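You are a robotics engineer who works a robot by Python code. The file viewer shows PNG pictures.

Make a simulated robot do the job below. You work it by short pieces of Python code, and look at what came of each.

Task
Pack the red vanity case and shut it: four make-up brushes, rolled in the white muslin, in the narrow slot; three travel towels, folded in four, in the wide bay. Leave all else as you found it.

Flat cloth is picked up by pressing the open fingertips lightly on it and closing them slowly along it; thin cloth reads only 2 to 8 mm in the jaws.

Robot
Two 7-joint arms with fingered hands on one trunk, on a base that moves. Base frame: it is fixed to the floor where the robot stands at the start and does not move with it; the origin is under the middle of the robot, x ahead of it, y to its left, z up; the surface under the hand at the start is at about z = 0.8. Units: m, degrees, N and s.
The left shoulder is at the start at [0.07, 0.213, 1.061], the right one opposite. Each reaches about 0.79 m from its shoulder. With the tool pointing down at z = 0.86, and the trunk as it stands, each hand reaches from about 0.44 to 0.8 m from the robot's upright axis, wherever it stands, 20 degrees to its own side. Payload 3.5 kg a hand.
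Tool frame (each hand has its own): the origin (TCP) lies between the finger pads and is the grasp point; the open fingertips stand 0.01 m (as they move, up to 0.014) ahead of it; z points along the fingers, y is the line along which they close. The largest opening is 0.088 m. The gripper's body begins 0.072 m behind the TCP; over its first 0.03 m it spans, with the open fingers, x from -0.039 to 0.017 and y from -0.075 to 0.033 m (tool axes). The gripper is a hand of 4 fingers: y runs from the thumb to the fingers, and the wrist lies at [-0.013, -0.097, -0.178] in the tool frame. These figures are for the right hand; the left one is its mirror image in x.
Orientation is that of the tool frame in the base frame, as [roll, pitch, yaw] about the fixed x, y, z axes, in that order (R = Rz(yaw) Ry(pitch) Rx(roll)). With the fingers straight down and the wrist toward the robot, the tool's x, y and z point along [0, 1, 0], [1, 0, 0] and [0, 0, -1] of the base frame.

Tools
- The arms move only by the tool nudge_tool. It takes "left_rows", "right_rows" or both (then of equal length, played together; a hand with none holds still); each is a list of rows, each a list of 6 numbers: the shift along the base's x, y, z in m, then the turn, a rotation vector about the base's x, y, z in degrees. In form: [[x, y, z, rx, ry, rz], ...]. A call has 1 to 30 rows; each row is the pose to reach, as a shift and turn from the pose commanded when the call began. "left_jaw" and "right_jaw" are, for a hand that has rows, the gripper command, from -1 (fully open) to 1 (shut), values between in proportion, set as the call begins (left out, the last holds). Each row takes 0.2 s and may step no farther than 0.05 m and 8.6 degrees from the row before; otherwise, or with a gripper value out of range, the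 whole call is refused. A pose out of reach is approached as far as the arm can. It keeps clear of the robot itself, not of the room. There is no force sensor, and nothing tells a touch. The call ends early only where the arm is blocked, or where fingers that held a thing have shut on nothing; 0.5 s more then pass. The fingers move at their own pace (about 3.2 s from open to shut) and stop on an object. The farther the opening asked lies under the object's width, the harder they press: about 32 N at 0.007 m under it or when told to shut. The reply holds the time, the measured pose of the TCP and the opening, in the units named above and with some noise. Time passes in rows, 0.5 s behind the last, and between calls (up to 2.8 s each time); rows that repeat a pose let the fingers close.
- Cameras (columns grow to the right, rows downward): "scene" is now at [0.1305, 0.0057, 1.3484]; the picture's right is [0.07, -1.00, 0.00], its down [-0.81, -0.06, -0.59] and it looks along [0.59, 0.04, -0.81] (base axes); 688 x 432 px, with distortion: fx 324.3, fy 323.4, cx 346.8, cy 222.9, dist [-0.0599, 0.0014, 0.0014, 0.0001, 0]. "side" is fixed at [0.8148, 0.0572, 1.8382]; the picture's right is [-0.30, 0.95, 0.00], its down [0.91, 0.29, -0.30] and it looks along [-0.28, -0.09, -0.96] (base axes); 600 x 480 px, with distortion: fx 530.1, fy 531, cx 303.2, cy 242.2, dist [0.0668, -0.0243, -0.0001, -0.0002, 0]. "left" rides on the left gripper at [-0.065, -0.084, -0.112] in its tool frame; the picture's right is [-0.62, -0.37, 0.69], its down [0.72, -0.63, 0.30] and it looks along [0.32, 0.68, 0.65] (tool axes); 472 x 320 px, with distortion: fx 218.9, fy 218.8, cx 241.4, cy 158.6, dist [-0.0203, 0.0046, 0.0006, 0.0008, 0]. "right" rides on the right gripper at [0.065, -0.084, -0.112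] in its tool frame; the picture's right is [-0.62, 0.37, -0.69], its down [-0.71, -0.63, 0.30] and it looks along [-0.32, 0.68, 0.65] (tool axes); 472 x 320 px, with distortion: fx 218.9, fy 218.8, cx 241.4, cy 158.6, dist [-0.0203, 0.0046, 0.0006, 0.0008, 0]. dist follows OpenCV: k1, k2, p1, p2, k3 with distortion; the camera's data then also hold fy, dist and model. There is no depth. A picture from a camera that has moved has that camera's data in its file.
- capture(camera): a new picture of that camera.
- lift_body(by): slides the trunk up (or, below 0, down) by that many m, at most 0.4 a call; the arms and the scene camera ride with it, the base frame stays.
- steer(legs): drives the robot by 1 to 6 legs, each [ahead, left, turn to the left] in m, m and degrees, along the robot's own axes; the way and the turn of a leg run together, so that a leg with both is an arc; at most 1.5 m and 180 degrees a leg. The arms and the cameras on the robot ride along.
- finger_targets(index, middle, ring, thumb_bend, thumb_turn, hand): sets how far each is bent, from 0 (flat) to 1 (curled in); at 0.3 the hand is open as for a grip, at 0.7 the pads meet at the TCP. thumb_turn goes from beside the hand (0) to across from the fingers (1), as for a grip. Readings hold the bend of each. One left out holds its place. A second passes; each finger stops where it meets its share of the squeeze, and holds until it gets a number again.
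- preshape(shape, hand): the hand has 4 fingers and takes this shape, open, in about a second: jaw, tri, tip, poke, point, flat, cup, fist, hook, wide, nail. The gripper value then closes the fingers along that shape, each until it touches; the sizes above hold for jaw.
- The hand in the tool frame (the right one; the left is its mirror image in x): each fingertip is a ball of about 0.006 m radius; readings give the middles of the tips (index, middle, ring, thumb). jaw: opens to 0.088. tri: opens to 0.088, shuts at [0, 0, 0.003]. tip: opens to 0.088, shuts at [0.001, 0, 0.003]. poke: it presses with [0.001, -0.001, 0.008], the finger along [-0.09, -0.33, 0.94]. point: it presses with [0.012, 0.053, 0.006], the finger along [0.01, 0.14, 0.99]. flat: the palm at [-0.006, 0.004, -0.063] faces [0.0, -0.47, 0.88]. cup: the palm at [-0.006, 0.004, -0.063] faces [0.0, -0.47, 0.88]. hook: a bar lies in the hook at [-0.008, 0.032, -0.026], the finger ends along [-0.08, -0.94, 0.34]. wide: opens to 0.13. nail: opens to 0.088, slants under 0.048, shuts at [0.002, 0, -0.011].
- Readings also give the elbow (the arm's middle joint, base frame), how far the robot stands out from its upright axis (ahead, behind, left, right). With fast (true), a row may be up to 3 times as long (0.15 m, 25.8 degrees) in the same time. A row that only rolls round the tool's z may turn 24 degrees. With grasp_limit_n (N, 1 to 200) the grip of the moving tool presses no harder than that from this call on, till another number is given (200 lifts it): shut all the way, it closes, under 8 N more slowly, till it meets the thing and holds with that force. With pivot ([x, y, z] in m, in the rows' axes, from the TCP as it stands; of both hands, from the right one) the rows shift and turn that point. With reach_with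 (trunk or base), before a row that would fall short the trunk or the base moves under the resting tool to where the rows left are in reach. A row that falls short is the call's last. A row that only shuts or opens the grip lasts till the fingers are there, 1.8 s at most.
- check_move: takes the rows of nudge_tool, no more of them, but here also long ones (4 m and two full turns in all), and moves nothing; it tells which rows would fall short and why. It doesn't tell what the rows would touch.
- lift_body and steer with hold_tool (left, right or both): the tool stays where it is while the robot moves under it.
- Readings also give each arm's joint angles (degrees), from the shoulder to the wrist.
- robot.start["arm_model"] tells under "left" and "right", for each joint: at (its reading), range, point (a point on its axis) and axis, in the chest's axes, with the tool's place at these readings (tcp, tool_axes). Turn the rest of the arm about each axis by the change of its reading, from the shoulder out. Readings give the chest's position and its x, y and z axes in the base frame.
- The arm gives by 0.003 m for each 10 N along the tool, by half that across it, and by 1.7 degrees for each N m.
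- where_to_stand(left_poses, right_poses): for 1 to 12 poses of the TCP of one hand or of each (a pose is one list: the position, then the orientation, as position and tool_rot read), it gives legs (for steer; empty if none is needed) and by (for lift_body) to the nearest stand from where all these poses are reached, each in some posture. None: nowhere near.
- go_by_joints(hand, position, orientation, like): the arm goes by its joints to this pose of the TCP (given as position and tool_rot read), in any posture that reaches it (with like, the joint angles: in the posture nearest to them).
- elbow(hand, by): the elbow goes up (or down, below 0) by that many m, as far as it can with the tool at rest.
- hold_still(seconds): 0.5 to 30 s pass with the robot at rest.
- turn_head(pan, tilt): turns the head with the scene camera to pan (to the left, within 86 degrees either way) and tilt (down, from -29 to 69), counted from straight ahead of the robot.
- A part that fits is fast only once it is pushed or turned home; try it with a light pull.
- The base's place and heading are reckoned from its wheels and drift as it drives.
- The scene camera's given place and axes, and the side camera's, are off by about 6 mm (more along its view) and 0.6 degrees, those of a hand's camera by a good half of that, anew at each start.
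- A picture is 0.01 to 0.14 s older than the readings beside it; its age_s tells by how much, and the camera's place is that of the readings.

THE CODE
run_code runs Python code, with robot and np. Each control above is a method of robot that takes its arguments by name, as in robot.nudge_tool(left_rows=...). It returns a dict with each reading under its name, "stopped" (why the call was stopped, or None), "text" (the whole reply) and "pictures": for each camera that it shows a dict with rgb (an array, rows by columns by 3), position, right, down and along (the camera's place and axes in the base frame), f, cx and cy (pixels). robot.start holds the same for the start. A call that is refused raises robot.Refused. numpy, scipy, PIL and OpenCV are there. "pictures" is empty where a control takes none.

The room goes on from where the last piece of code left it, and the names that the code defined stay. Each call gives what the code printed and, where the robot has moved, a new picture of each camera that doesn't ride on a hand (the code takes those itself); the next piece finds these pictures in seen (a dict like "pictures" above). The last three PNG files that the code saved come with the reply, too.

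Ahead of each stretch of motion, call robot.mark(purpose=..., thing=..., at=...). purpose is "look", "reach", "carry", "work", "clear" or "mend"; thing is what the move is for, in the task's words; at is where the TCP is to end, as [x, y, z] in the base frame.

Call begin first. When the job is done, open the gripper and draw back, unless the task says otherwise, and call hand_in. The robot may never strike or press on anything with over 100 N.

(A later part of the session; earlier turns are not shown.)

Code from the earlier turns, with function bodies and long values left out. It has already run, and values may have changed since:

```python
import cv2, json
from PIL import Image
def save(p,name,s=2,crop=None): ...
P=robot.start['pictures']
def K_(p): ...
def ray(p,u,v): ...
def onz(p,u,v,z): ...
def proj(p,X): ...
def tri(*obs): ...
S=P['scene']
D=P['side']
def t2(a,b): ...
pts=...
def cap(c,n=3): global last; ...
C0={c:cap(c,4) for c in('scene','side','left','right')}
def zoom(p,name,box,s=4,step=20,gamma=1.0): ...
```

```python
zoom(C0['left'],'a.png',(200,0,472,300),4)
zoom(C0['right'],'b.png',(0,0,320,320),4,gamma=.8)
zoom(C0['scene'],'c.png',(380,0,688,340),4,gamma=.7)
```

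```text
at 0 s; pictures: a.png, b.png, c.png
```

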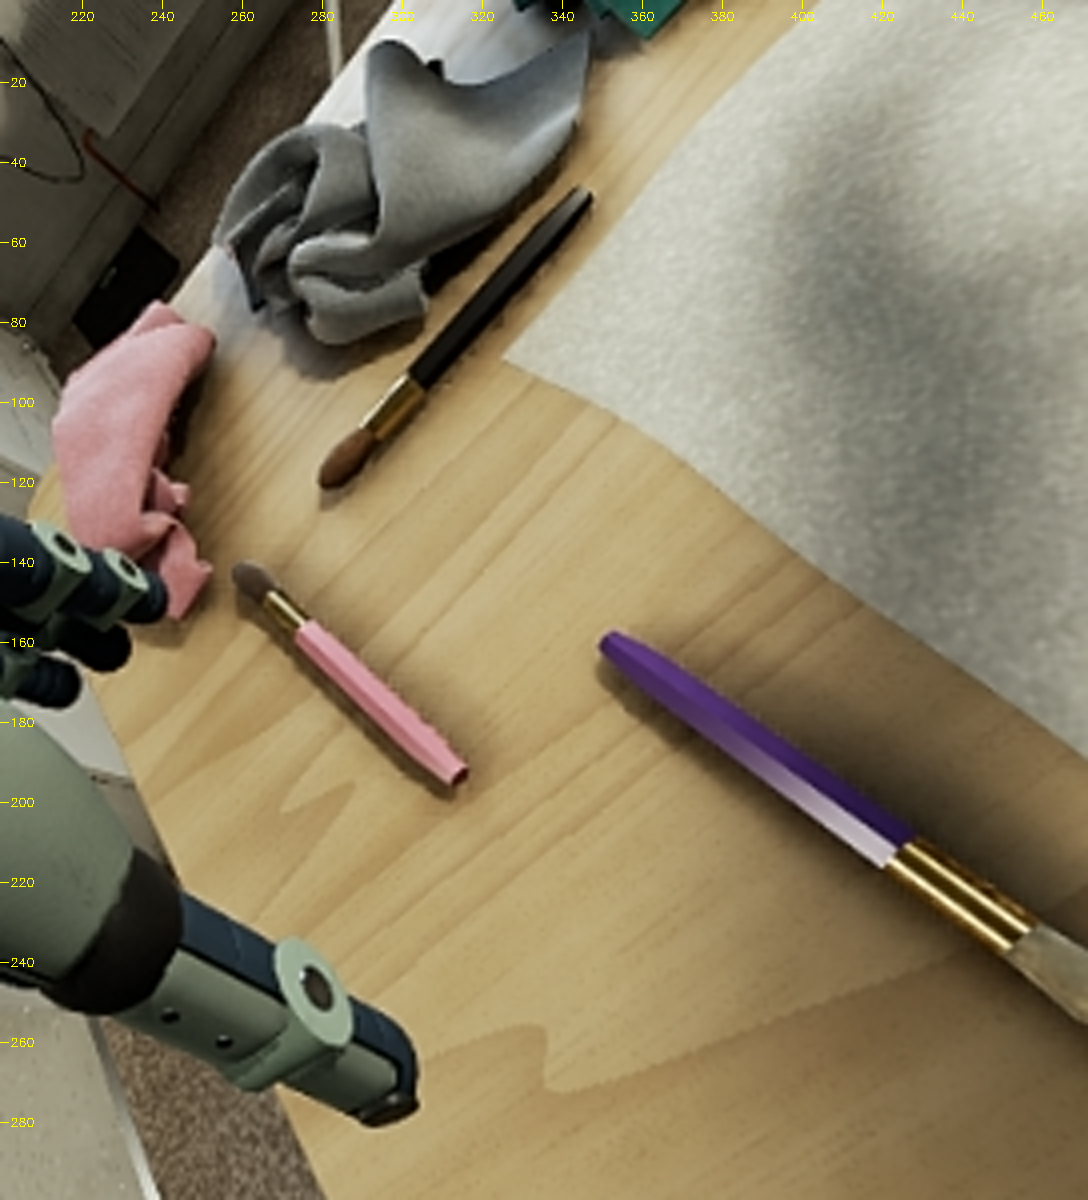

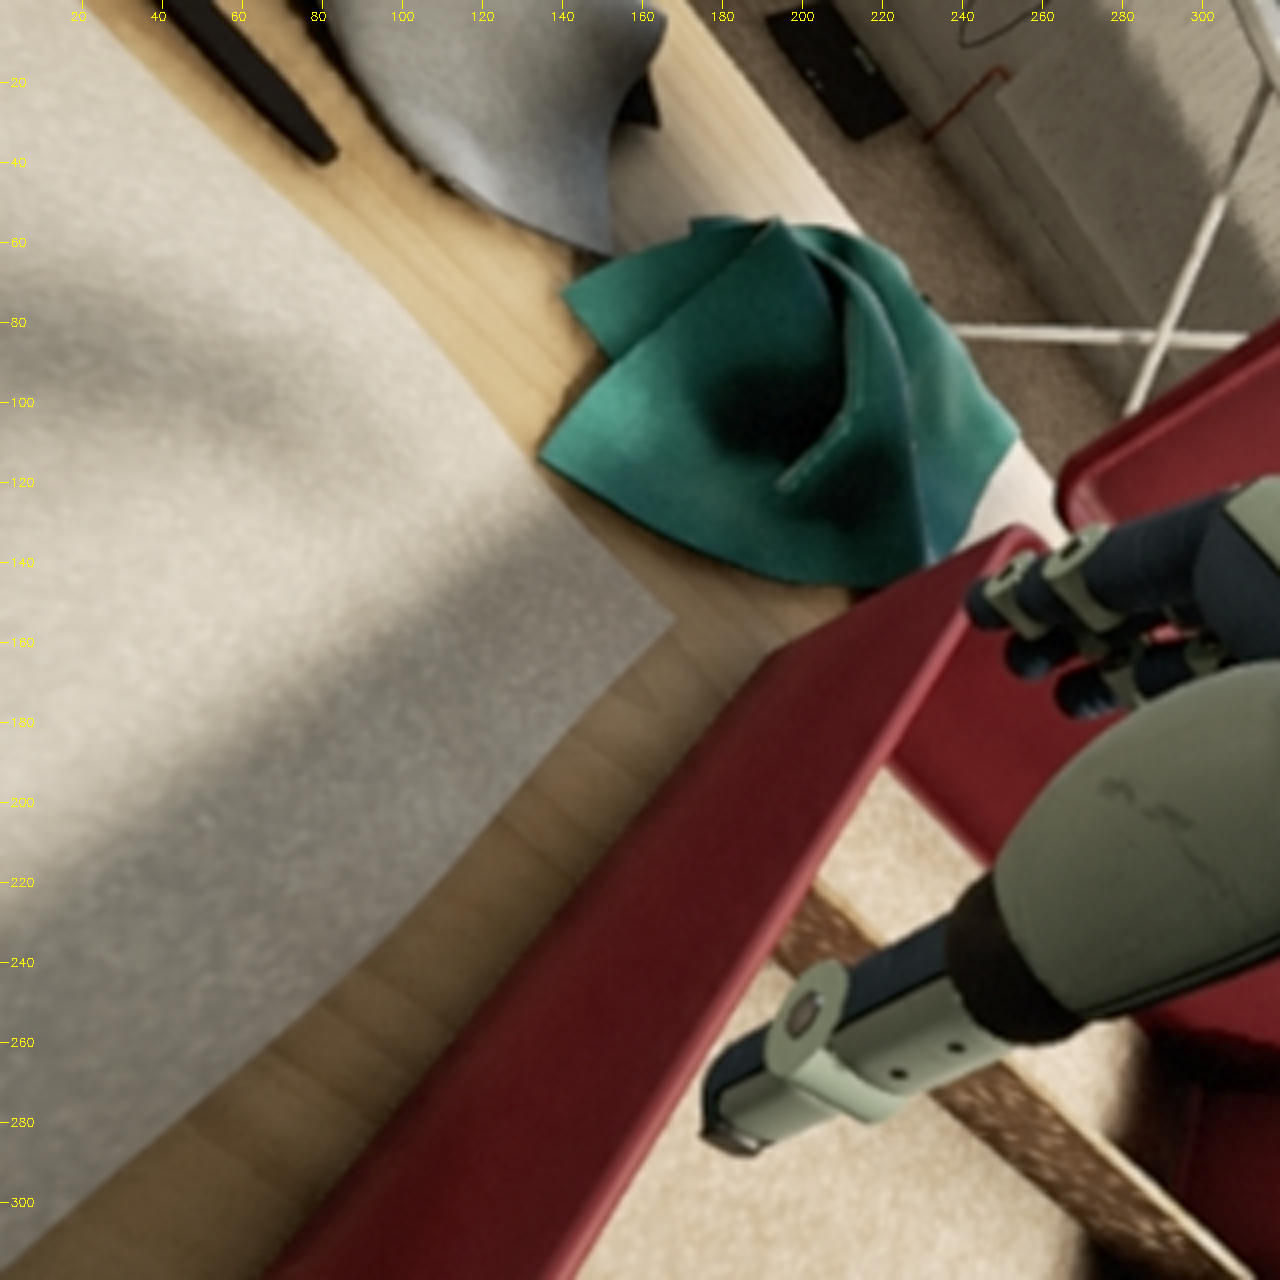

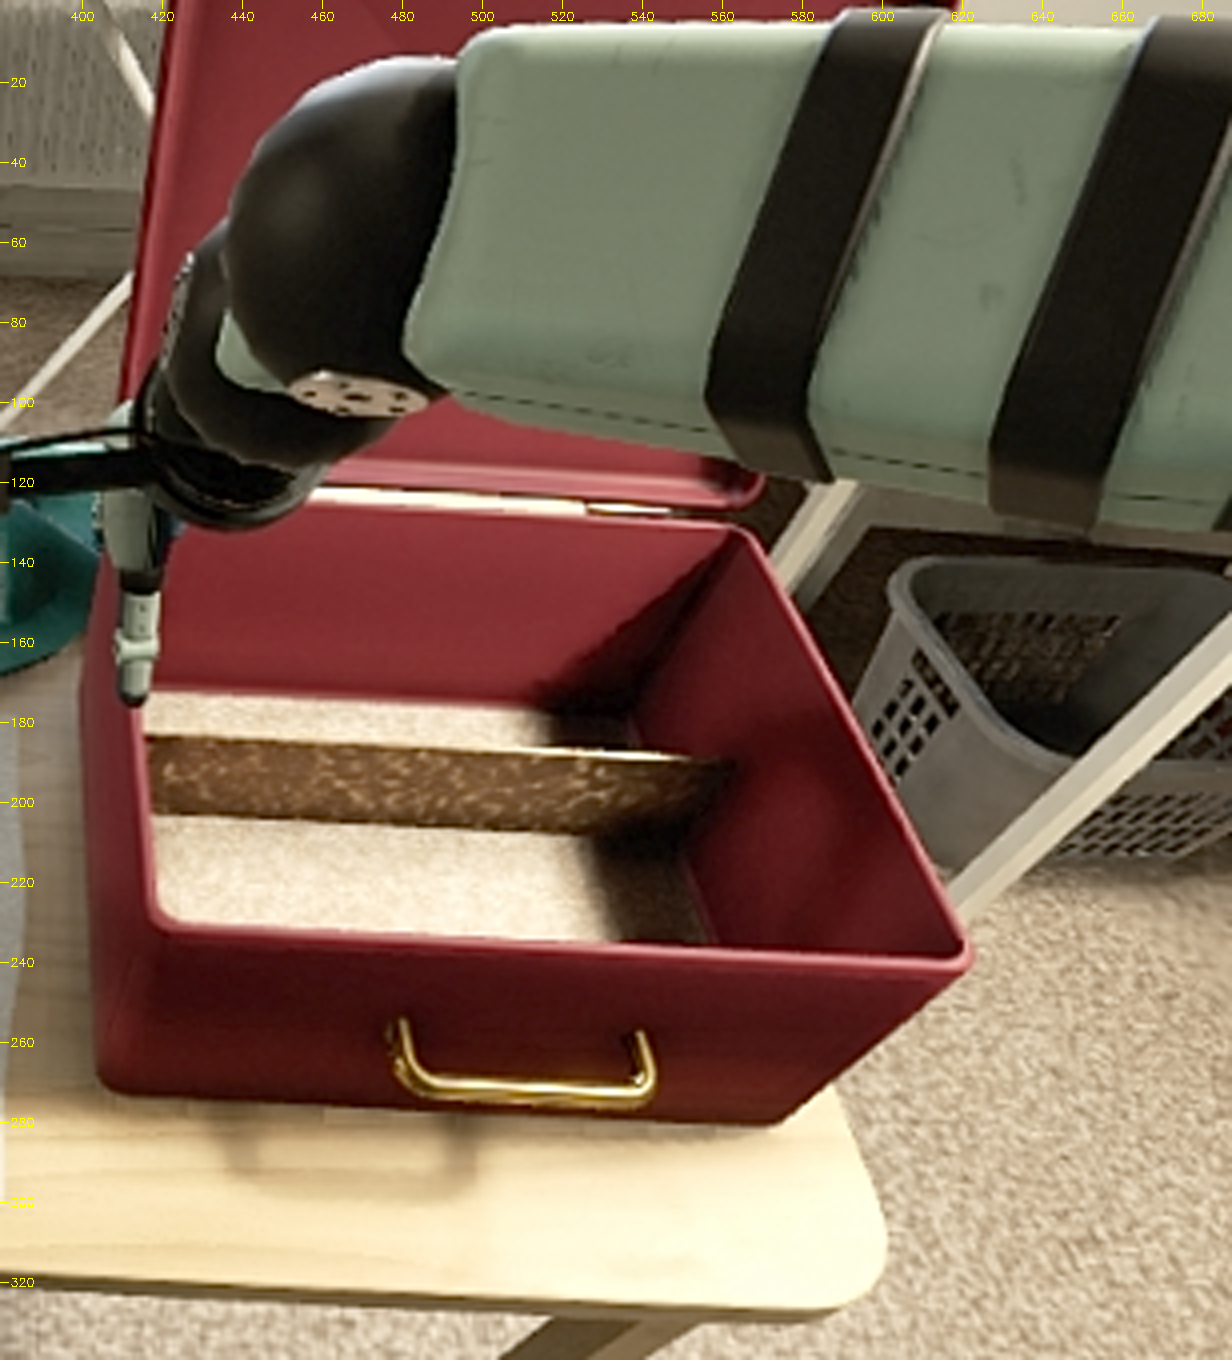

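```python
from scipy.optimize import least_squares
from scipy.spatial.transform import Rotation as Rot
def px(box,X,Y,s=4): return (box[0]+X/s-.5, box[1]+Y/s-.5)
bS=(90,80);bD=(260,160);bL=(200,0);bR=(0,0);bD2=(0,100);bS2=(380,0)
F={
'mNL':{'scene':px(bS,584,843),'side':px(bD,711,226)},
'mNR':{'scene':px(bS,1163,886),'side':px(bD,232,74)},
'mFL':{'scene':px(bS,731,370),'side':px(bD,546,786),'left':px(bL,501,359)},
'mFR':{'scene':px(bS,1177,395),'side':px(bD,30,611),'right':px(bR,676,619)},
'grain':{'scene':px(bS,390,492),'side':px(bD,950,697),'left':px(bL,356,781)},
'puF':{'scene':px(bS,531,711),'side':px(bD,766,350),'left':px(bL,900,853)},
'piF':{'scene':px(bS,472,388),'side':px(bD,872,819),'left':px(bL,303,628)},
'bkF':{'scene':px(bS,686,333),'side':px(bD,602,855),'left':px(bL,418,381)},
'bkE':{'scene':px(bS,861,340),'side':px(bD,385,785),'left':px(bL,587,191),'right':px(bR,331,157)},
'puE':{'scene':px(bS,567,540),'side':px(bD,736,553),'left':px(bL,606,641)},
'piE':{'scene':px(bS,433,540),'side':px(bD,888,598),'left':px(bL,460,776)},
'tc1':{'scene':px(bS,1052,379),'side':px(bD,171,667),'right':px(bR,537,457)},
'tc2':{'scene':px(bS,981,305),'side':px(bD,221,819),'right':px(bR,560,293),'left':px(bL,645,38)},
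'gc':{'scene':px(bS,985,268),'side':px(bD,207,886),'right':px(bR,612,255),'left':px(bL,590,30)},
'cFR':{'scene':px(bS2,968,962),'side':px(bD2,497,86)},
'cBR':{'scene':px(bS2,742,528),'side':px(bD2,256,602)},
'cBL':{'right':px(bR,1018,530),'side':px(bD2,948,820)},
}
def Rof(rpy): return Rot.from_euler('xyz',rpy,degrees=True).as_matrix()
def tips(r,h): return np.array(r[h+'_position'])+np.array(r[h+'_fingertips'])@Rof(r[h+'_tool_rot']).T
tl=tips(robot.start,'left');tr=tips(robot.start,'right')
known=[('scene',tl[0],px(bS,287,269)),('scene',tl[3],px(bS,157,459)),('scene',tr[3],px(bS,1294,371)),('side',tl[0],px(bD,1009,447)),('side',tl[3],px(bD,1072,222))]
cams=['scene','side','left','right']
def corr(p,c):
    q=dict(p);R=np.array([p['right'],p['down'],p['along']]) # rows
    q['position']=np.array(p['position'])+R.T@c[:3]
    R2=Rot.from_rotvec(np.radians(c[3:])).as_matrix().T@R
    q['right'],q['down'],q['along']=R2;return q
names=list(F)
X0=np.array([tri(*[(C0[c],*uv) for c,uv in F[n].items()])[0] for n in names])
def res(x):
    cc=x[:24].reshape(4,6);X=x[24:-1].reshape(-1,3);zt=x[-1];r=[]
    Q={c:corr(C0[c],cc[i]) for i,c in enumerate(cams)}
    for i,c in enumerate(cams):
        sp,sr=((.005,.5) if i<2 else (.0035,.4))
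        r+=list(cc[i,:3]/sp)+list(cc[i,3:]/sr)
    for n,Xn in zip(names,X):
        for c,uv in F[n].items(): r+=list((proj(Q[c],Xn)[0]-uv)/.5)
        if n[0]=='m' or n=='grain': r.append((Xn[2]-zt-(0.001 if n[0]=='m' else 0))/.001)
    for c,Xk,uv in known: r+=list((proj(Q[c],Xk)[0]-uv)/2.)
    return np.array(r)
s=least_squares(res,np.r_[np.zeros(24),X0.ravel(),.8],x_scale=np.r_[np.tile([.005]*3+[.5]*3,4),np.ones(X0.size+1)*.005])
CC={c:s.x[:24].reshape(4,6)[i] for i,c in enumerate(cams)}
print(s.cost,s.x[-1]);print({c:v.round(4) for c,v in CC.items()})
for n,Xn in zip(names,s.x[24:-1].reshape(-1,3)): print(n,Xn.round(4))
print(np.abs(s.fun).max(), s.fun[-10:].round(1))
def cc(p,c): return corr(p,CC[c])
Q0={c:cc(C0[c],c) for c in cams}
def ortho(p,z=.8,xr=(.28,1.02),yr=(-.52,.56),res=.001,name=None,grid=.05,gamma=1.):
    xs=np.arange(xr[1],xr[0],-res);ys=np.arange(yr[1],yr[0],-res)
    XX,YY=np.meshgrid(xs,ys,indexing='ij')
    Pw=np.c_[XX.ravel(),YY.ravel(),np.full(XX.size,z)]-p['position']
    C=Pw@np.array([p['right'],p['down'],p['along']]).T
    a=C[:,0]/C[:,2];b=C[:,1]/C[:,2];r2=a*a+b*b;k1,k2,p1,p2,k3=p['dist']
    k=1+k1*r2+k2*r2*r2
    u=p['f']*(a*k+2*p1*a*b+p2*(r2+2*a*a))+p['cx'];v=p['fy']*(b*k+p1*(r2+2*b*b)+2*p2*a*b)+p['cy']
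    bad=(C[:,2]<.01)|(r2>2.5);u[bad]=-100
    im=cv2.remap(p['rgb'],u.reshape(XX.shape).astype(np.float32),v.reshape(XX.shape).astype(np.float32),cv2.INTER_CUBIC)
    if gamma!=1: im=(255*(im/255.)**gamma).astype(np.uint8)
    if grid:
        ov=im.copy()
        for x in np.arange(np.ceil(xr[0]/grid)*grid,xr[1],grid):
            r=int(round((xr[1]-x)/res));cv2.line(ov,(0,r),(im.shape[1],r),(0,0,255),1);cv2.putText(im,'%.2f'%x,(2,r-2),0,.45,(255,255,0),1);cv2.putText(ov,'%.2f'%x,(2,r-2),0,.45,(255,255,0),1)
        for y in np.arange(np.ceil(yr[0]/grid)*grid,yr[1],grid):
            c=int(round((yr[1]-y)/res));cv2.line(ov,(c,0),(c,im.shape[0]),(0,0,255),1);cv2.putText(im,'%.2f'%y,(c+2,12),0,.4,(255,255,0),1);cv2.putText(ov,'%.2f'%y,(c+2,12),0,.4,(255,255,0),1)
        im=cv2.addWeighted(im,.75,ov,.25,0)
    if name: Image.fromarray(im).save(name)
    return im
ortho(Q0['side'],s.x[-1],name='a.png',res=.0008);ortho(Q0['scene'],s.x[-1],name='b.png',res=.0008)
```

```text
18.286405427740505 0.8027997272915067
{'scene': array([ 0.0069, -0.0008,  0.0051,  0.1221,  0.3525,  0.526 ]), 'side': array([ 0.0022, -0.0026,  0.0043, -0.0455,  0.3454,  0.0627]), 'left': array([-6.000e-04,  3.400e-03,  1.000e-04, -4.425e-01, -6.460e-02,
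        2.097e-01]), 'right': array([ 4.200e-03,  3.000e-04,  2.900e-03, -1.293e-01,  4.279e-01,
        2.430e-02])}
mNL [0.3671 0.2139 0.8038]
mNR [ 0.3614 -0.0467  0.8042]
mFL [0.667  0.2043 0.8039]
mFR [ 0.6625 -0.0566  0.8037]
grain [0.5664 0.3771 0.8024]
puF [0.4274 0.2536 0.8132]
piF [0.6366 0.3501 0.8138]
bkF [0.6902 0.2346 0.8112]
bkE [0.6906 0.1299 0.8095]
puE [0.5317 0.2639 0.8108]
piE [0.531  0.3375 0.8096]
tc1 [0.6679 0.0173 0.8062]
tc2 [0.7288 0.0617 0.806 ]
gc [0.7604 0.0641 0.8084]
cFR [ 0.4213 -0.4125  0.9407]
cBR [ 0.6846 -0.4122  0.9414]
cBL [ 0.685  -0.096   0.9386]
1.3708027506184275 [ 0.1  0.1  0.7 -0.6 -0.6  0.6 -0.2 -0.3 -0.5  0.1]
at 0 s; pictures: a.png, b.png
```

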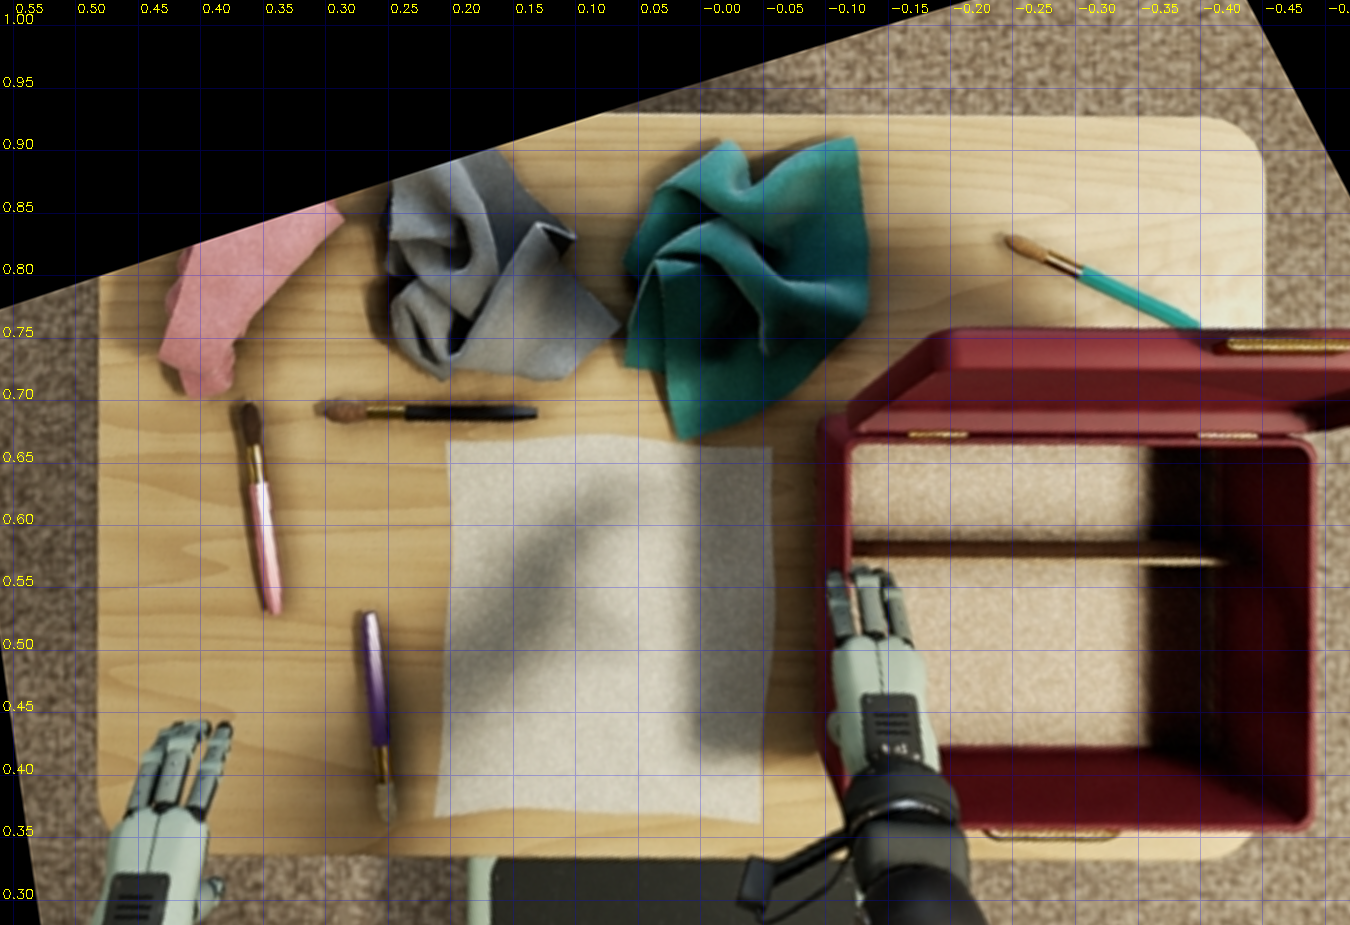

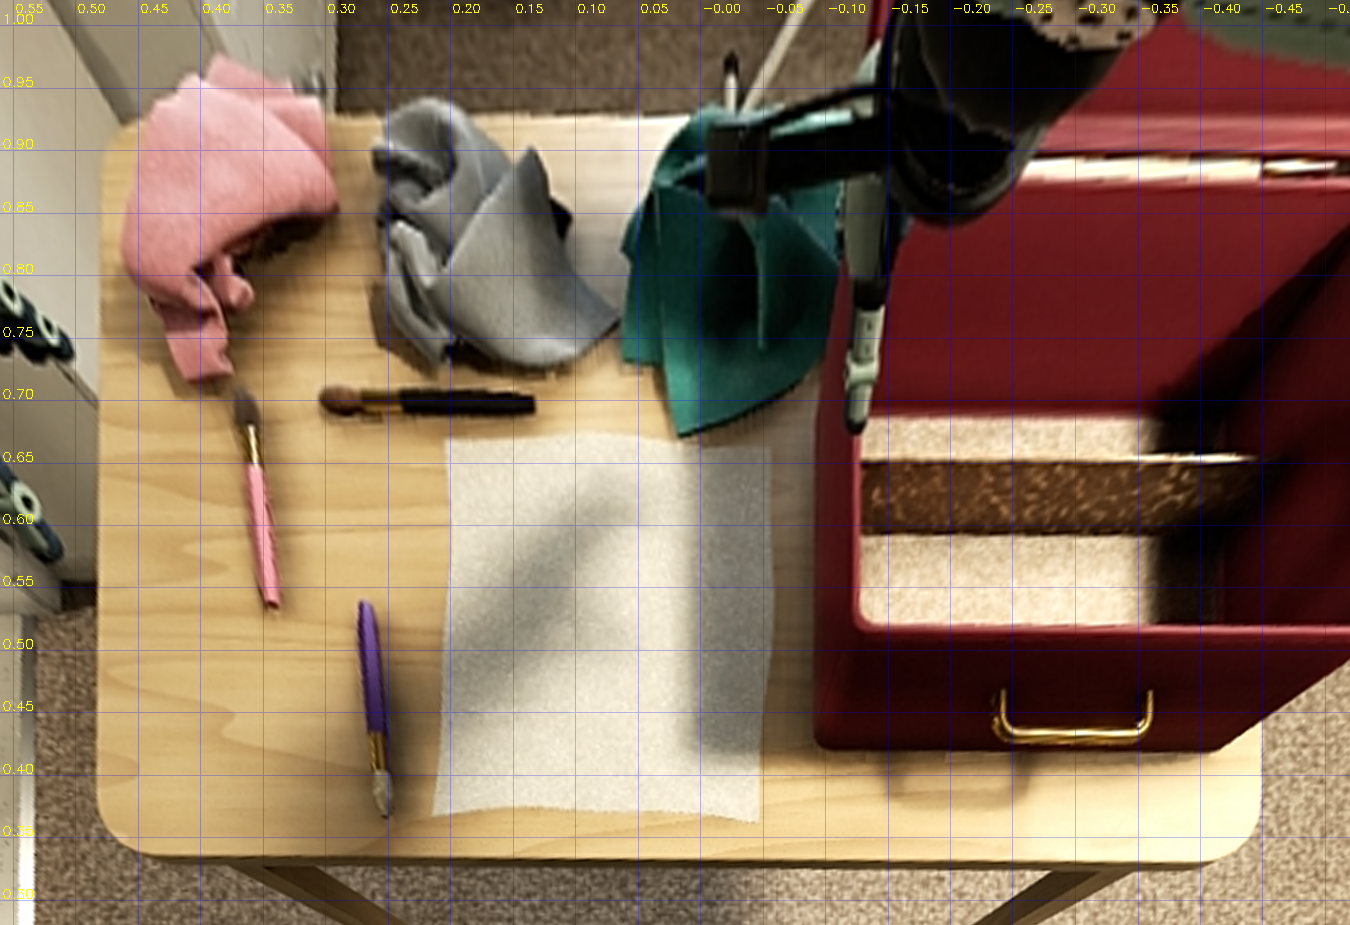

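```python
ZT=0.802
AM=robot.start['arm_model']
def fk(h,q):
    m=AM[h];R=np.eye(3);t=np.zeros(3);pts=[];axs=[]
    for i in range(7):
        p=np.array(m['point'][i]);a=np.array(m['axis'][i]);a=a/np.linalg.norm(a)
        pts.append(R@p+t);axs.append(R@a)
        th=np.radians(q[i]-m['at'][i]);Kx=np.array([[0,-a[2],a[1]],[a[2],0,-a[0]],[-a[1],a[0],0]])
        Ri=np.eye(3)+np.sin(th)*Kx+(1-np.cos(th))*Kx@Kx
        t=t+R@(p-Ri@p);R=R@Ri
    return R@np.array(m['tcp'])+t,R@np.array(m['tool_axes']).T,np.array(pts),np.array(axs)
def Rz(d): return Rot.from_euler('z',d,degrees=True).as_matrix()
def Ry(d): return Rot.from_euler('y',d,degrees=True).as_matrix()
def Rx(d): return Rot.from_euler('x',d,degrees=True).as_matrix()
RD=np.array([[0,1,0],[1,0,0],[0,0,-1.]]).T
def ori(yaw=0,pitch=0,lean=0):
    # yaw: heading of tool y; pitch>0: wrist swings forward (toward tool +y), lean>0: wrist swings to the right of tool y
    return Rz(yaw)@Ry(pitch)@Rx(lean)@RD
def ik(h,p,R,base=(0,0,0,1.061),q0=None,n=60):
    B=Rz(base[2]);o=np.array([base[0],base[1],base[3]])+B@np.array([.003,0,0])
    pc=B.T@(np.array(p)-o);Rc=B.T@R
    rg=np.array(AM[h]['range']);q=np.array(AM[h]['at'] if q0 is None else q0,float)
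    for it in range(n):
        t,Rt,pts,axs=fk(h,q)
        e=np.r_[pc-t,.2*Rot.from_matrix(Rc@Rt.T).as_rotvec()]
        if np.linalg.norm(e)<2e-4:break
        J=np.r_[np.cross(axs,t-pts).T,.2*axs.T]
        free=np.ones(7,bool)
        for k in range(3):
            Jf=J*free;dq=np.degrees(Jf.T@np.linalg.solve(Jf@Jf.T+2e-4*np.eye(6),e))
            hit=((q<=rg[:,0]+2.01)&(dq<0))|((q>=rg[:,1]-2.01)&(dq>0))
            if not (hit&free).any():break
            free&=~hit
        dq*=min(1,20/max(1e-9,np.abs(dq).max()));q=np.clip(q+dq,rg[:,0]+2,rg[:,1]-2)
    t,Rt,pts,axs=fk(h,q)
    return q,float(np.linalg.norm(e)),pts@B.T+o
for zc in (1.0,1.061,1.15,1.25):
  for pit in (-25,0,30,50):
    ok=[]
    for x in np.arange(.24,.86,.02):
        q,e,_=ik('left',[x,.12,.81],ori(0,pit),(0,0,0,zc))
        if e<1e-3: ok.append(round(x,2))
    print(zc,pit,ok[:1],ok[-1:],len(ok))
S=Q0['scene'];D=Q0['side']
for n,uv in dict(legL=(246,375),legR=(449,388),basefront=(340,405),rackfoot=(371,103),basket=(625,212),rack=(618,225),ward=(128,204),doorstrip=(30,360)).items(): print(n,onz(S,*uv,0).round(2),onz(S,*uv,.2).round(2))
for uv in [(0,0),(0,240),(0,479),(200,0)]: print(uv,onz(D,*uv,0).round(2))
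for n,uv in dict(tip=px(bD2,580,1072),fer=px(bD2,481,977),end=px(bD2,340,833)).items(): print(n,onz(D,*uv,.81).round(4))
print('lid',[onz(D,*px(bD2,*a),1.2).round(3) for a in[(745,888),(745,948),(115,728),(305,790)]])
print(robot.check_move(left_rows=[[-.08,-.14,-.2,0,0,0]])['text'])
```

```text
1.0 -25 [np.float64(0.46)] [np.float64(0.8)] 18
1.0 0 [np.float64(0.4)] [np.float64(0.74)] 18
1.0 30 [np.float64(0.3)] [np.float64(0.64)] 18
1.0 50 [np.float64(0.24)] [np.float64(0.58)] 18
1.061 -25 [np.float64(0.46)] [np.float64(0.8)] 18
1.061 0 [np.float64(0.4)] [np.float64(0.74)] 18
1.061 30 [np.float64(0.3)] [np.float64(0.64)] 18
1.061 50 [np.float64(0.24)] [np.float64(0.58)] 18
1.15 -25 [np.float64(0.34)] [np.float64(0.76)] 22
1.15 0 [np.float64(0.34)] [np.float64(0.72)] 20
1.15 30 [np.float64(0.26)] [np.float64(0.62)] 19
1.15 50 [np.float64(0.24)] [np.float64(0.56)] 17
1.25 -25 [np.float64(0.3)] [np.float64(0.72)] 22
1.25 0 [np.float64(0.24)] [np.float64(0.68)] 23
1.25 30 [np.float64(0.24)] [np.float64(0.6)] 19
1.25 50 [np.float64(0.24)] [np.float64(0.52)] 15
legL [0.36 0.4  0.  ] [0.33 0.34 0.2 ]
legR [ 0.36 -0.38  0.  ] [ 0.33 -0.32  0.2 ]
basefront [0.28 0.03 0.  ] [0.26 0.03 0.2 ]
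rackfoot [ 2.19 -0.06  0.  ] [ 1.88 -0.05  0.2 ]
basket [ 1.28 -1.48  0.  ] [ 1.11 -1.26  0.2 ]
rack [ 1.19 -1.39  0.  ] [ 1.03 -1.19  0.2 ]
ward [1.18 1.27 0.  ] [1.02 1.08 0.2 ]
doorstrip [0.34 1.33 0.  ] [0.31 1.14 0.2 ]
(0, 0) [-0.34 -1.59  0.  ]
(0, 240) [ 0.59 -1.13  0.  ]
(0, 479) [ 1.28 -0.77  0.  ]
(200, 0) [-0.6  -0.83  0.  ]
tip [ 0.8296 -0.2408  0.81  ]
fer [ 0.803 -0.302  0.81 ]
end [ 0.7599 -0.3933  0.81  ]
lid [array([ 0.759, -0.101,  1.2  ]), array([ 0.775, -0.095,  1.2  ]), array([ 0.77 , -0.298,  1.2  ]), array([ 0.77 , -0.237,  1.2  ])]
left hand would fall short: row 1 (row 1: joint 4 at its end (1 is at the shoulder); short by 0.071 m and 0.0 degrees; the last pose is in reach with the trunk moved by 0.05 m; with reach_with the robot looks for a place from which the rows are in reach)
left fingertips at the last pose, as now bent (base frame): [[0.43, 0.174, 0.813], [0.431, 0.188, 0.812], [0.431, 0.202, 0.815], [0.331, 0.179, 0.813]]
at 0 s; pictures: scene, side
```

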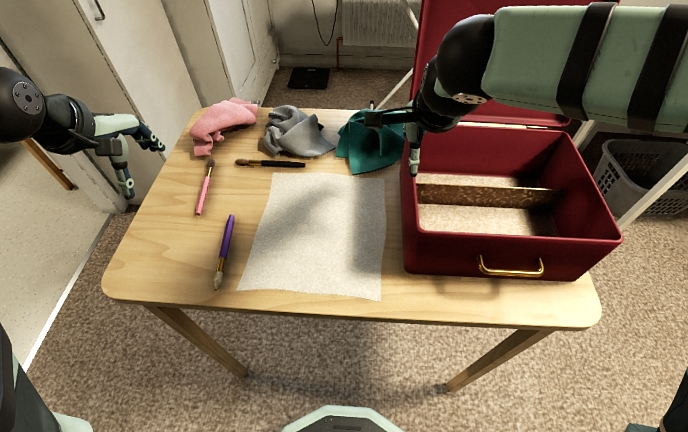

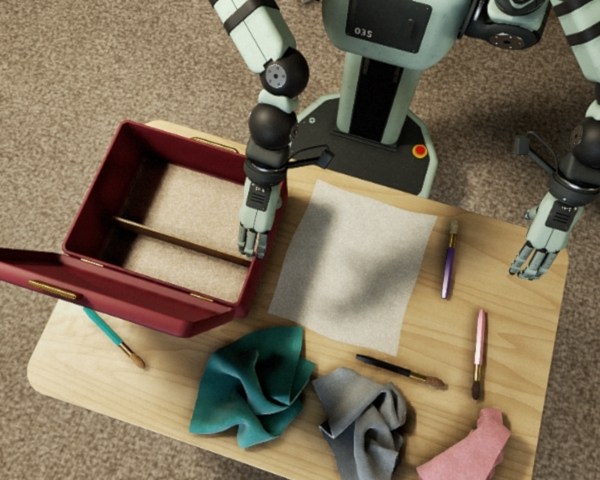

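```python
def par(R):
    y,p,l=Rot.from_matrix(R@RD.T).as_euler('ZYX',degrees=True);return np.array([y,p,l])
ST=dict(robot.start)
def meas(h,r=None):
    r=r or ST; return np.r_[r[h+'_position'],par(Rof(r[h+'_tool_rot']))]
CMD={h:meas(h) for h in('left','right')}
def sync(*hs):
    for h in hs or('left','right'):
        m=meas(h); m[3]=CMD[h][3]+(m[3]-CMD[h][3]+180)%360-180; CMD[h]=m
def upd(r):
    global ST
    ST=dict(ST);ST.update({k:v for k,v in r.items() if k!='pictures'});return r
def show(hs=('left','right')):
    for h in hs:
        m=meas(h);print(h,'at',m[:3].round(4),m[3:].round(1),'err',((m-CMD[h])[:3]*1000).round(1),'w',ST[h+'_gripper_width'],'q',ST[h+'_joint angles'])
    print('t',ST['time_s'],'base',ST['robot x, y, heading'],'chest',ST['chest position'],'stopped',ST['stopped'])
def plan(W,v,blend=.04,acc=.014,wmax=7.5):
    # W: (n, 6*k) waypoints, v: speed per segment (m per row)
    W=np.array(W,float);n=len(W);k=W.shape[1]//6
    v=np.broadcast_to(np.array(v,float),(n-1,));blend=np.broadcast_to(np.array(blend,float),(max(n-2,1),))
    def ln(d): 
        d=d.reshape(d.shape[:-1]+(k,6));return np.maximum(np.linalg.norm(d[...,:3],axis=-1),np.linalg.norm(d[...,3:],axis=-1)*.045/wmax).max(-1)
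    L=ln(np.diff(W,axis=0));pts=[W[0]];vs=[v[0]];a=W[0]
    for i in range(n-1):
        if i<n-2:
            b=blend[i];f0=min(b/max(L[i],1e-9),.5 if i>0 else .9);f1=min(b/max(L[i+1],1e-9),.5 if i<n-3 else .9)
            e=W[i+1]+(W[i]-W[i+1])*f0;g=W[i+1]+(W[i+2]-W[i+1])*f1
        else: e=W[-1]
        for t in np.linspace(0,1,41)[1:]: pts.append(a+(e-a)*t);vs.append(v[i])
        if i<n-2:
            for t in np.linspace(0,1,31)[1:]: pts.append((1-t)**2*e+2*t*(1-t)*W[i+1]+t*t*g);vs.append(v[i]*(1-t)+v[i+1]*t)
            a=g
    pts=np.array(pts);vs=np.array(vs);ds=ln(np.diff(pts,axis=0))
    vs[0]=min(vs[0],.006);vs[-1]=min(vs[-1],.004)
    for i in range(1,len(vs)): vs[i]=min(vs[i],np.sqrt(vs[i-1]**2+2*acc*ds[i-1]))
    for i in range(len(vs)-2,-1,-1): vs[i]=min(vs[i],np.sqrt(vs[i+1]**2+2*acc*ds[i]))
    T=np.r_[0,np.cumsum(2*ds/(vs[1:]+vs[:-1])+1e-9)];N=max(1,int(np.ceil(T[-1])))
    tt=np.linspace(0,T[-1],N+1)[1:]
    return np.array([np.interp(tt,T,pts[:,j]) for j in range(pts.shape[1])]).T
def torows(h,Pp):
    c=CMD[h];R0=ori(*c[3:])
    return [[float(x) for x in np.r_[p[:3]-c[:3],Rot.from_matrix(ori(*p[3:])@R0.T).as_rotvec(degrees=True)].round(5)] for p in Pp]
def J(w): return float(np.clip(1-w/.044,-1,1))
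def play(tr,jaw={},check=False,**kw):
    n=len(next(iter(tr.values())));parts=int(np.ceil(n/30));ed=np.linspace(0,n,parts+1).round().astype(int)
    if check:
        idx=np.unique(np.linspace(0,n-1,min(n,30)).round().astype(int))
        r=robot.check_move(**{h+'_rows':torows(h,tr[h][idx]) for h in tr});print(n,'rows;',r['text']);return r
    for a,b in zip(ed[:-1],ed[1:]):
        args={h+'_rows':torows(h,tr[h][a:b]) for h in tr}
        if a==0: args.update({h+'_jaw':jaw[h] for h in tr if jaw.get(h) is not None})
        r=upd(robot.nudge_tool(**args,**kw))
        for h in tr: CMD[h]=np.array(tr[h][b-1],float)
        bad=r['stopped'] or 'short' in r['text']
        if bad:
            print('!!',r['text']);sync(*tr);raise RuntimeError('stopped')
    return r
def full(h,wps):
    out=[CMD[h].copy()]
    for w in wps:
        q=out[-1].copy();q[:len(w)]=w;out.append(q)
    return np.array(out)
def go(left=None,right=None,v=.04,blend=.04,lj=None,rj=None,hold=0,check=False,acc=.014,**kw):
    d={h:full(h,w) for h,w in(('left',left),('right',right)) if w is not None}
    T=plan(np.concatenate(list(d.values()),1),v,blend,acc)
    if hold: T=np.r_[T,np.repeat(T[-1:],hold,0)]
    return play({h:T[:,6*i:6*i+6] for i,h in enumerate(d)},{'left':lj,'right':rj},check,**kw)
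def grip(lj=None,rj=None,n=1,**kw):
    d={h:np.repeat(CMD[h][None],n,0) for h,j in(('left',lj),('right',rj)) if j is not None}
    return play(d,{'left':lj,'right':rj},**kw)
def mark(p,t,at): robot.mark(purpose=p,thing=t,at=[float(x) for x in at[:3]])
def pic(c,n=1): return cc(cap(c,n),c)
b=(0,0,0,1.15)
for nm,p,o in[('purple',[.466,.257,.812],(-84,0,0)),('pink',[.598,.345,.812],(-83,0,0)),('black',[.69,.195,.812],(0,0,0)),('place',[.584,.08,.82],(0,-15,0))]:
    q,e,pts=ik('left',p,ori(*o),b);print(nm,q.round(),round(e,4),pts[3].round(2))
for base in[(.35,-.8,60),(.45,-.8,70),(.5,-.8,90),(.3,-.78,50),(.4,-.8,50),(.4,-.82,40),(.55,-.8,70)]:
  for o in[(155,0,0),(155,0,-20),(155,20,-20)]:
    q=None
    for f in np.linspace(0,1,8):
        q,e,pts=ik('right',[.785,-.34,.81+.15*(1-f)],ori(base[2]+(o[0]-base[2])*f,o[1]*f,o[2]*f),(*base,1.15),q)
    print(base,o,q.round(),round(e,4),'elbow',pts[3].round(2),'j5',pts[4].round(2),'j6',pts[5].round(2))
```

```text
purple [109.  13. -25.  84. -62. -22. -80.] 0.0 [0.35 0.29 1.22]
pink [  78.   26.   40.   11.    0.  -81. -113.] 0.0047 [0.33 0.33 1.07]
black [ 99. -10. -23.  55. -16.  -6.  22.] 0.0 [0.36 0.17 1.17]
place [114. -21.   7.  96.  19.  32.  26.] 0.0 [0.33 0.1  1.24]
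(0.35, -0.8, 60) (155, 0, 0) [ 80.   9.  34.  17. -10. -73. -97.] 0.0001 elbow [ 0.74 -0.61  1.08] j5 [ 0.85 -0.43  1.01] j6 [ 0.88 -0.37  0.99]
(0.35, -0.8, 60) (155, 0, -20) [  98.   19.   22.   61.  -20.  -33. -107.] 0.0002 elbow [ 0.79 -0.64  1.16] j5 [ 0.85 -0.49  1.02] j6 [ 0.85 -0.43  0.98]
(0.35, -0.8, 60) (155, 20, -20) [ 106.    7.   16.   68.   -3.  -25. -107.] 0.0 elbow [ 0.74 -0.61  1.2 ] j5 [ 0.79 -0.45  1.06] j6 [ 0.79 -0.4   1.  ]
(0.45, -0.8, 70) (155, 0, 0) [102.  25.  28.  72.  -5. -39. -98.] 0.0001 elbow [ 0.87 -0.59  1.18] j5 [ 0.89 -0.42  1.04] j6 [ 0.88 -0.37  0.99]
(0.45, -0.8, 70) (155, 0, -20) [ 108.   29.   23.   91.  -10.  -12. -112.] 0.0001 elbow [ 0.89 -0.61  1.21] j5 [ 0.87 -0.47  1.03] j6 [ 0.85 -0.43  0.98]
(0.45, -0.8, 70) (155, 20, -20) [ 113.   15.   22.   92.    7.   -7. -105.] 0.0 elbow [ 0.83 -0.57  1.24] j5 [ 0.8  -0.43  1.07] j6 [ 0.79 -0.4   1.  ]
(0.5, -0.8, 90) (155, 0, 0) [ 115.   55.   23.   98.    8.  -23. -107.] 0.0 elbow [ 0.95 -0.56  1.2 ] j5 [ 0.9  -0.41  1.05] j6 [ 0.88 -0.37  0.99]
(0.5, -0.8, 90) (155, 0, -20) [ 119.   62.   19.  113.    2.    2. -123.] 0.0 elbow [ 0.97 -0.59  1.2 ] j5 [ 0.89 -0.46  1.04] j6 [ 0.85 -0.43  0.98]
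(0.5, -0.8, 90) (155, 20, -20) [ 120.   44.   21.  113.   20.    9. -108.] 0.0 elbow [ 0.91 -0.53  1.24] j5 [ 0.81 -0.42  1.07] j6 [ 0.79 -0.4   1.  ]
(0.3, -0.78, 50) (155, 0, 0) [  77.   -2.   37.    4.   -0.  -80. -109.] 0.0396 elbow [ 0.67 -0.63  1.06] j5 [ 0.81 -0.46  1.02] j6 [ 0.85 -0.41  1.  ]
(0.3, -0.78, 50) (155, 0, -20) [  83.    7.   29.   26.  -23.  -55. -103.] 0.0001 elbow [ 0.71 -0.66  1.09] j5 [ 0.84 -0.49  1.  ] j6 [ 0.85 -0.43  0.98]
(0.3, -0.78, 50) (155, 20, -20) [  97.   -2.   14.   45.  -10.  -39. -105.] 0.0001 elbow [ 0.69 -0.63  1.16] j5 [ 0.78 -0.46  1.04] j6 [ 0.79 -0.4   1.  ]
(0.4, -0.8, 50) (155, 0, 0) [  76.  -11.   35.    5.    0.  -75. -102.] 0.0088 elbow [ 0.73 -0.63  1.06] j5 [ 0.84 -0.44  1.01] j6 [ 0.87 -0.38  0.99]
(0.4, -0.8, 50) (155, 0, -20) [ 96.   1.  22.  55. -22. -32. -99.] 0.0 elbow [ 0.8  -0.65  1.15] j5 [ 0.86 -0.49  1.02] j6 [ 0.85 -0.43  0.98]
(0.4, -0.8, 50) (155, 20, -20) [103. -11.  17.  60.  -5. -28. -99.] 0.0001 elbow [ 0.74 -0.62  1.19] j5 [ 0.79 -0.45  1.05] j6 [ 0.79 -0.4   1.  ]
(0.4, -0.82, 40) (155, 0, 0) [  77.  -21.   35.    4.    0.  -73. -101.] 0.0554 elbow [ 0.71 -0.68  1.07] j5 [ 0.82 -0.49  1.03] j6 [ 0.85 -0.43  1.01]
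(0.4, -0.82, 40) (155, 0, -20) [  75.  -20.   38.    8.    0.  -58. -116.] 0.0063 elbow [ 0.71 -0.68  1.06] j5 [ 0.82 -0.49  1.01] j6 [ 0.85 -0.43  0.98]
(0.4, -0.82, 40) (155, 20, -20) [  89.  -21.   36.   32.   19.  -39. -124.] 0.0133 elbow [ 0.72 -0.67  1.12] j5 [ 0.77 -0.47  1.05] j6 [ 0.79 -0.42  1.  ]
(0.55, -0.8, 70) (155, 0, 0) [105.  17.  31.  83.  -3. -25. -91.] 0.0001 elbow [ 0.94 -0.57  1.2 ] j5 [ 0.9  -0.41  1.04] j6 [ 0.88 -0.37  0.99]
(0.55, -0.8, 70) (155, 0, -20) [ 109.   18.   26.   99.   -9.    2. -103.] 0.0001 elbow [ 0.94 -0.57  1.22] j5 [ 0.88 -0.46  1.04] j6 [ 0.85 -0.43  0.98]
(0.55, -0.8, 70) (155, 20, -20) [114.   3.  28.  96.  12.  -0. -92.] 0.0 elbow [ 0.87 -0.54  1.25] j5 [ 0.81 -0.43  1.07] j6 [ 0.79 -0.4   1.  ]
at 0 s; pictures: none, as the robot has not moved
```

```python
mark('reach','purple make-up brush',[.4543,.2563,.815])
w=[[.4543,.2563,.90,-84.4,0,0],[.4543,.2563,.845,-84.4,0,0]]
go(left=w,check=True)
r=go(left=w,lj=J(.036));print(r['text']);show(['left'])
L=pic('left',2)
im=zoom(L,None,(100,40,472,320),3)
def dots(im,p,Xs,box,s,col=(255,0,0)):
    for u,v in proj(p,Xs): cv2.circle(im,(int((u-box[0]+.5)*s),int((v-box[1]+.5)*s)),4,col,1)
    return im
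dots(im,L,[[.4274,.2536,.81],[.5317,.2639,.81],[.667,.2043,.803]],(100,40),3);dots(im,L,tips(ST,'left'),(100,40),3,(0,255,0))
Image.fromarray(im).save('a.png')
```

```text
16 rows; every row is in reach
left fingertips at the last pose, as now bent (base frame): [[0.453, 0.207, 0.844], [0.467, 0.207, 0.843], [0.481, 0.208, 0.846], [0.448, 0.306, 0.845]]
time_s: 4.3
left_position: [0.4529, 0.2562, 0.8462]
left_tool_rot: [179.9, 0.1, 5.9]
left_gripper_width: 0.0369
left_shape: jaw
left_bend: [0.53, 0.54, 0.54, 0.54, 1.0]
left_fingertips: [[-0.0056, 0.0233, 0.0028], [0.0098, 0.0242, 0.0023], [0.0225, 0.024, 0.0004], [-0.0001, -0.0247, 0.0031]]
left_joint angles: [129.8, 9.0, -32.8, 97.8, -66.7, -30.6, -76.2]
left_elbow: [0.3081, 0.2751, 1.227]
right_position: [0.5535, -0.0818, 0.9812]
right_tool_rot: [-179.6, -0.1, 90.3]
right_gripper_width: 0.0876
right_shape: jaw
right_bend: [0.3, 0.3, 0.3, 0.3, 0.97]
right_fingertips: [[0.0049, 0.049, 0.0016], [-0.0088, 0.0497, 0.0028], [-0.0229, 0.05, 0.0], [0.0001, -0.0503, 0.0013]]
right_joint angles: [141.5, 13.4, 48.8, 99.1, 50.5, -8.7, -6.7]
right_elbow: [0.267, -0.2601, 1.2782]
left joints allow a turn about the tool's z of: [120.0, -90.0]
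trunk travel left (down, up): [-0.624, 0.216]
robot x, y, heading: [-0.0008, -0.0013, -0.0]
stands out: [0.62, 0.26, 0.45, 0.33]
chest position: [0.0035, 0.0005, 1.0611]
chest axes: [[1.0, 0.0, -0.0034], [0.0, 1.0, -0.0007], [0.0034, 0.0007, 1.0]]
head pan, tilt: [3.9, 53.8]
left at [0.4529 0.2562 0.8462] [-84.1  -0.1  -0.1] err [-1.4 -0.1  1.2] w 0.0369 q [129.8, 9.0, -32.8, 97.8, -66.7, -30.6, -76.2]
t 4.3 base [-0.0008, -0.0013, -0.0] chest [0.0035, 0.0005, 1.0611] stopped None
at 4 s; pictures: scene, side, a.png
```

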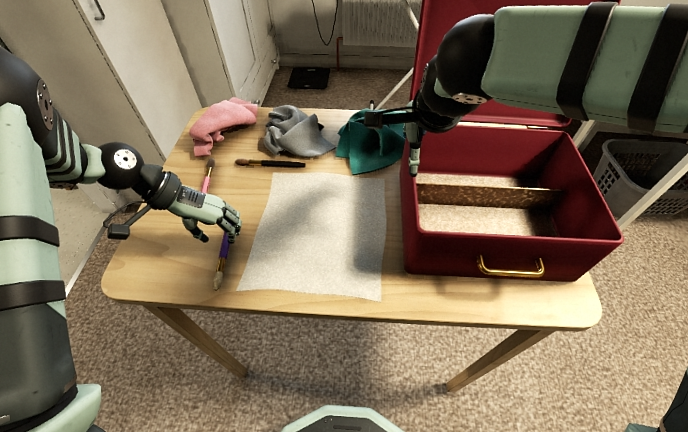

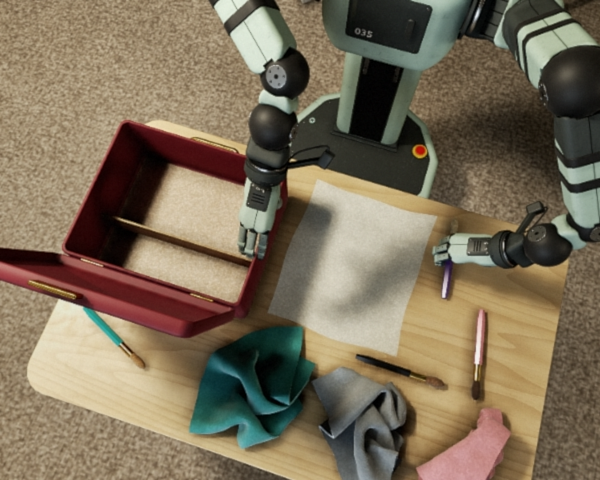

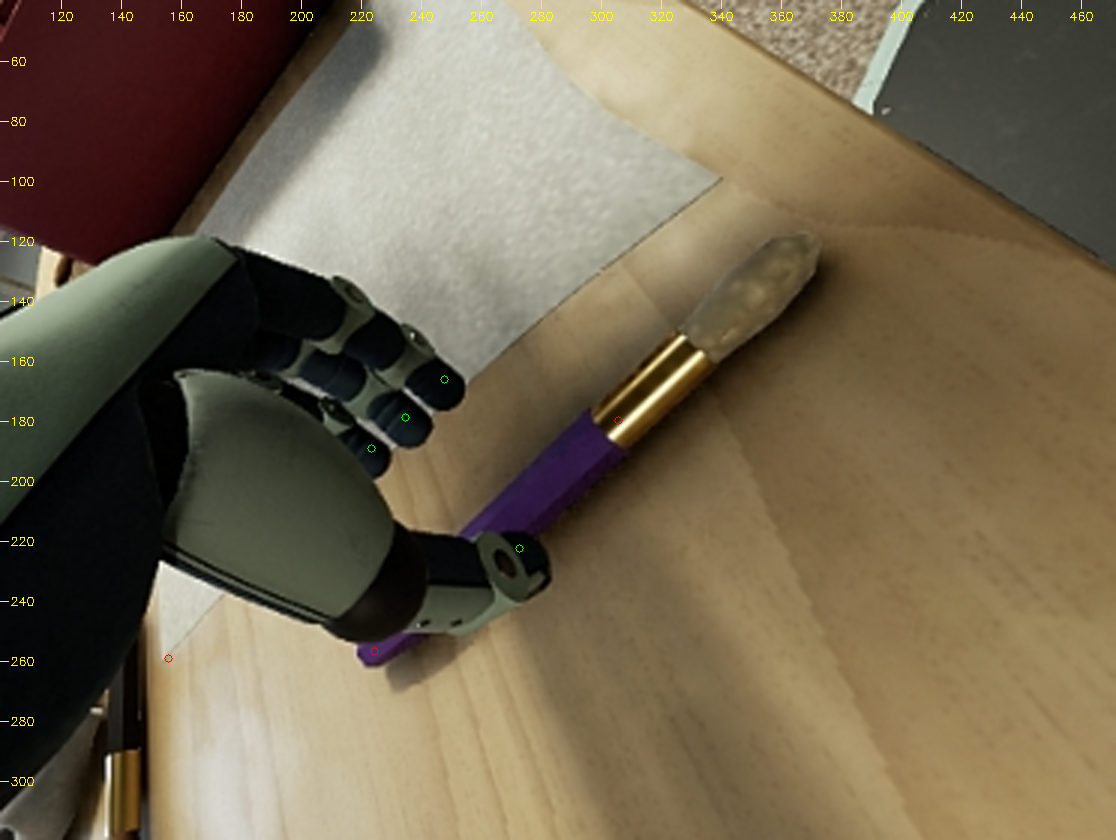

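```python
r=go(left=[[.4553,.2563,.810]],v=.015);show(['left']);print(ST['left_fingertips'])
r=grip(lj=1,n=2,grasp_limit_n=9);show(['left']);print(ST['left_fingertips']);print(r['text'][-300:])
L=pic('left',2);zoom(L,'a.png',(100,40,472,320),3);
```

```text
left at [0.4538 0.2553 0.8125] [-84.2  -0.1  -0. ] err [-1.5 -1.   2.5] w 0.0369 q [124.6, 9.8, -31.4, 96.3, -65.2, -27.3, -78.7]
t 5.4 base [-0.0008, -0.0013, -0.0] chest [0.0029, 0.0002, 1.0612] stopped None
[[-0.0056, 0.0233, 0.0028], [0.0098, 0.0242, 0.0023], [0.0225, 0.024, 0.0004], [-0.0001, -0.0247, 0.0031]]
left at [0.4547 0.2555 0.8127] [-84.4  -0.2   0.1] err [-0.6 -0.8  2.7] w 0.0099 q [124.6, 9.9, -31.3, 96.1, -65.4, -27.5, -78.8]
t 7.4 base [-0.0008, -0.0013, -0.0] chest [0.003, 0.0001, 1.0611] stopped None
[[-0.0038, 0.0078, 0.0035], [0.0089, 0.0084, 0.0029], [0.0239, 0.0058, 0.0013], [0.0, -0.014, 0.0024]]
of: [120.0, -90.0]
trunk travel left (down, up): [-0.624, 0.216]
robot x, y, heading: [-0.0008, -0.0013, -0.0]
stands out: [0.62, 0.26, 0.45, 0.33]
chest position: [0.003, 0.0001, 1.0611]
chest axes: [[1.0, 0.0001, -0.0029], [-0.0001, 1.0, -0.0003], [0.0029, 0.0003, 1.0]]
head pan, tilt: [3.9, 53.8]
at 7 s; pictures: scene, side, a.png
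```

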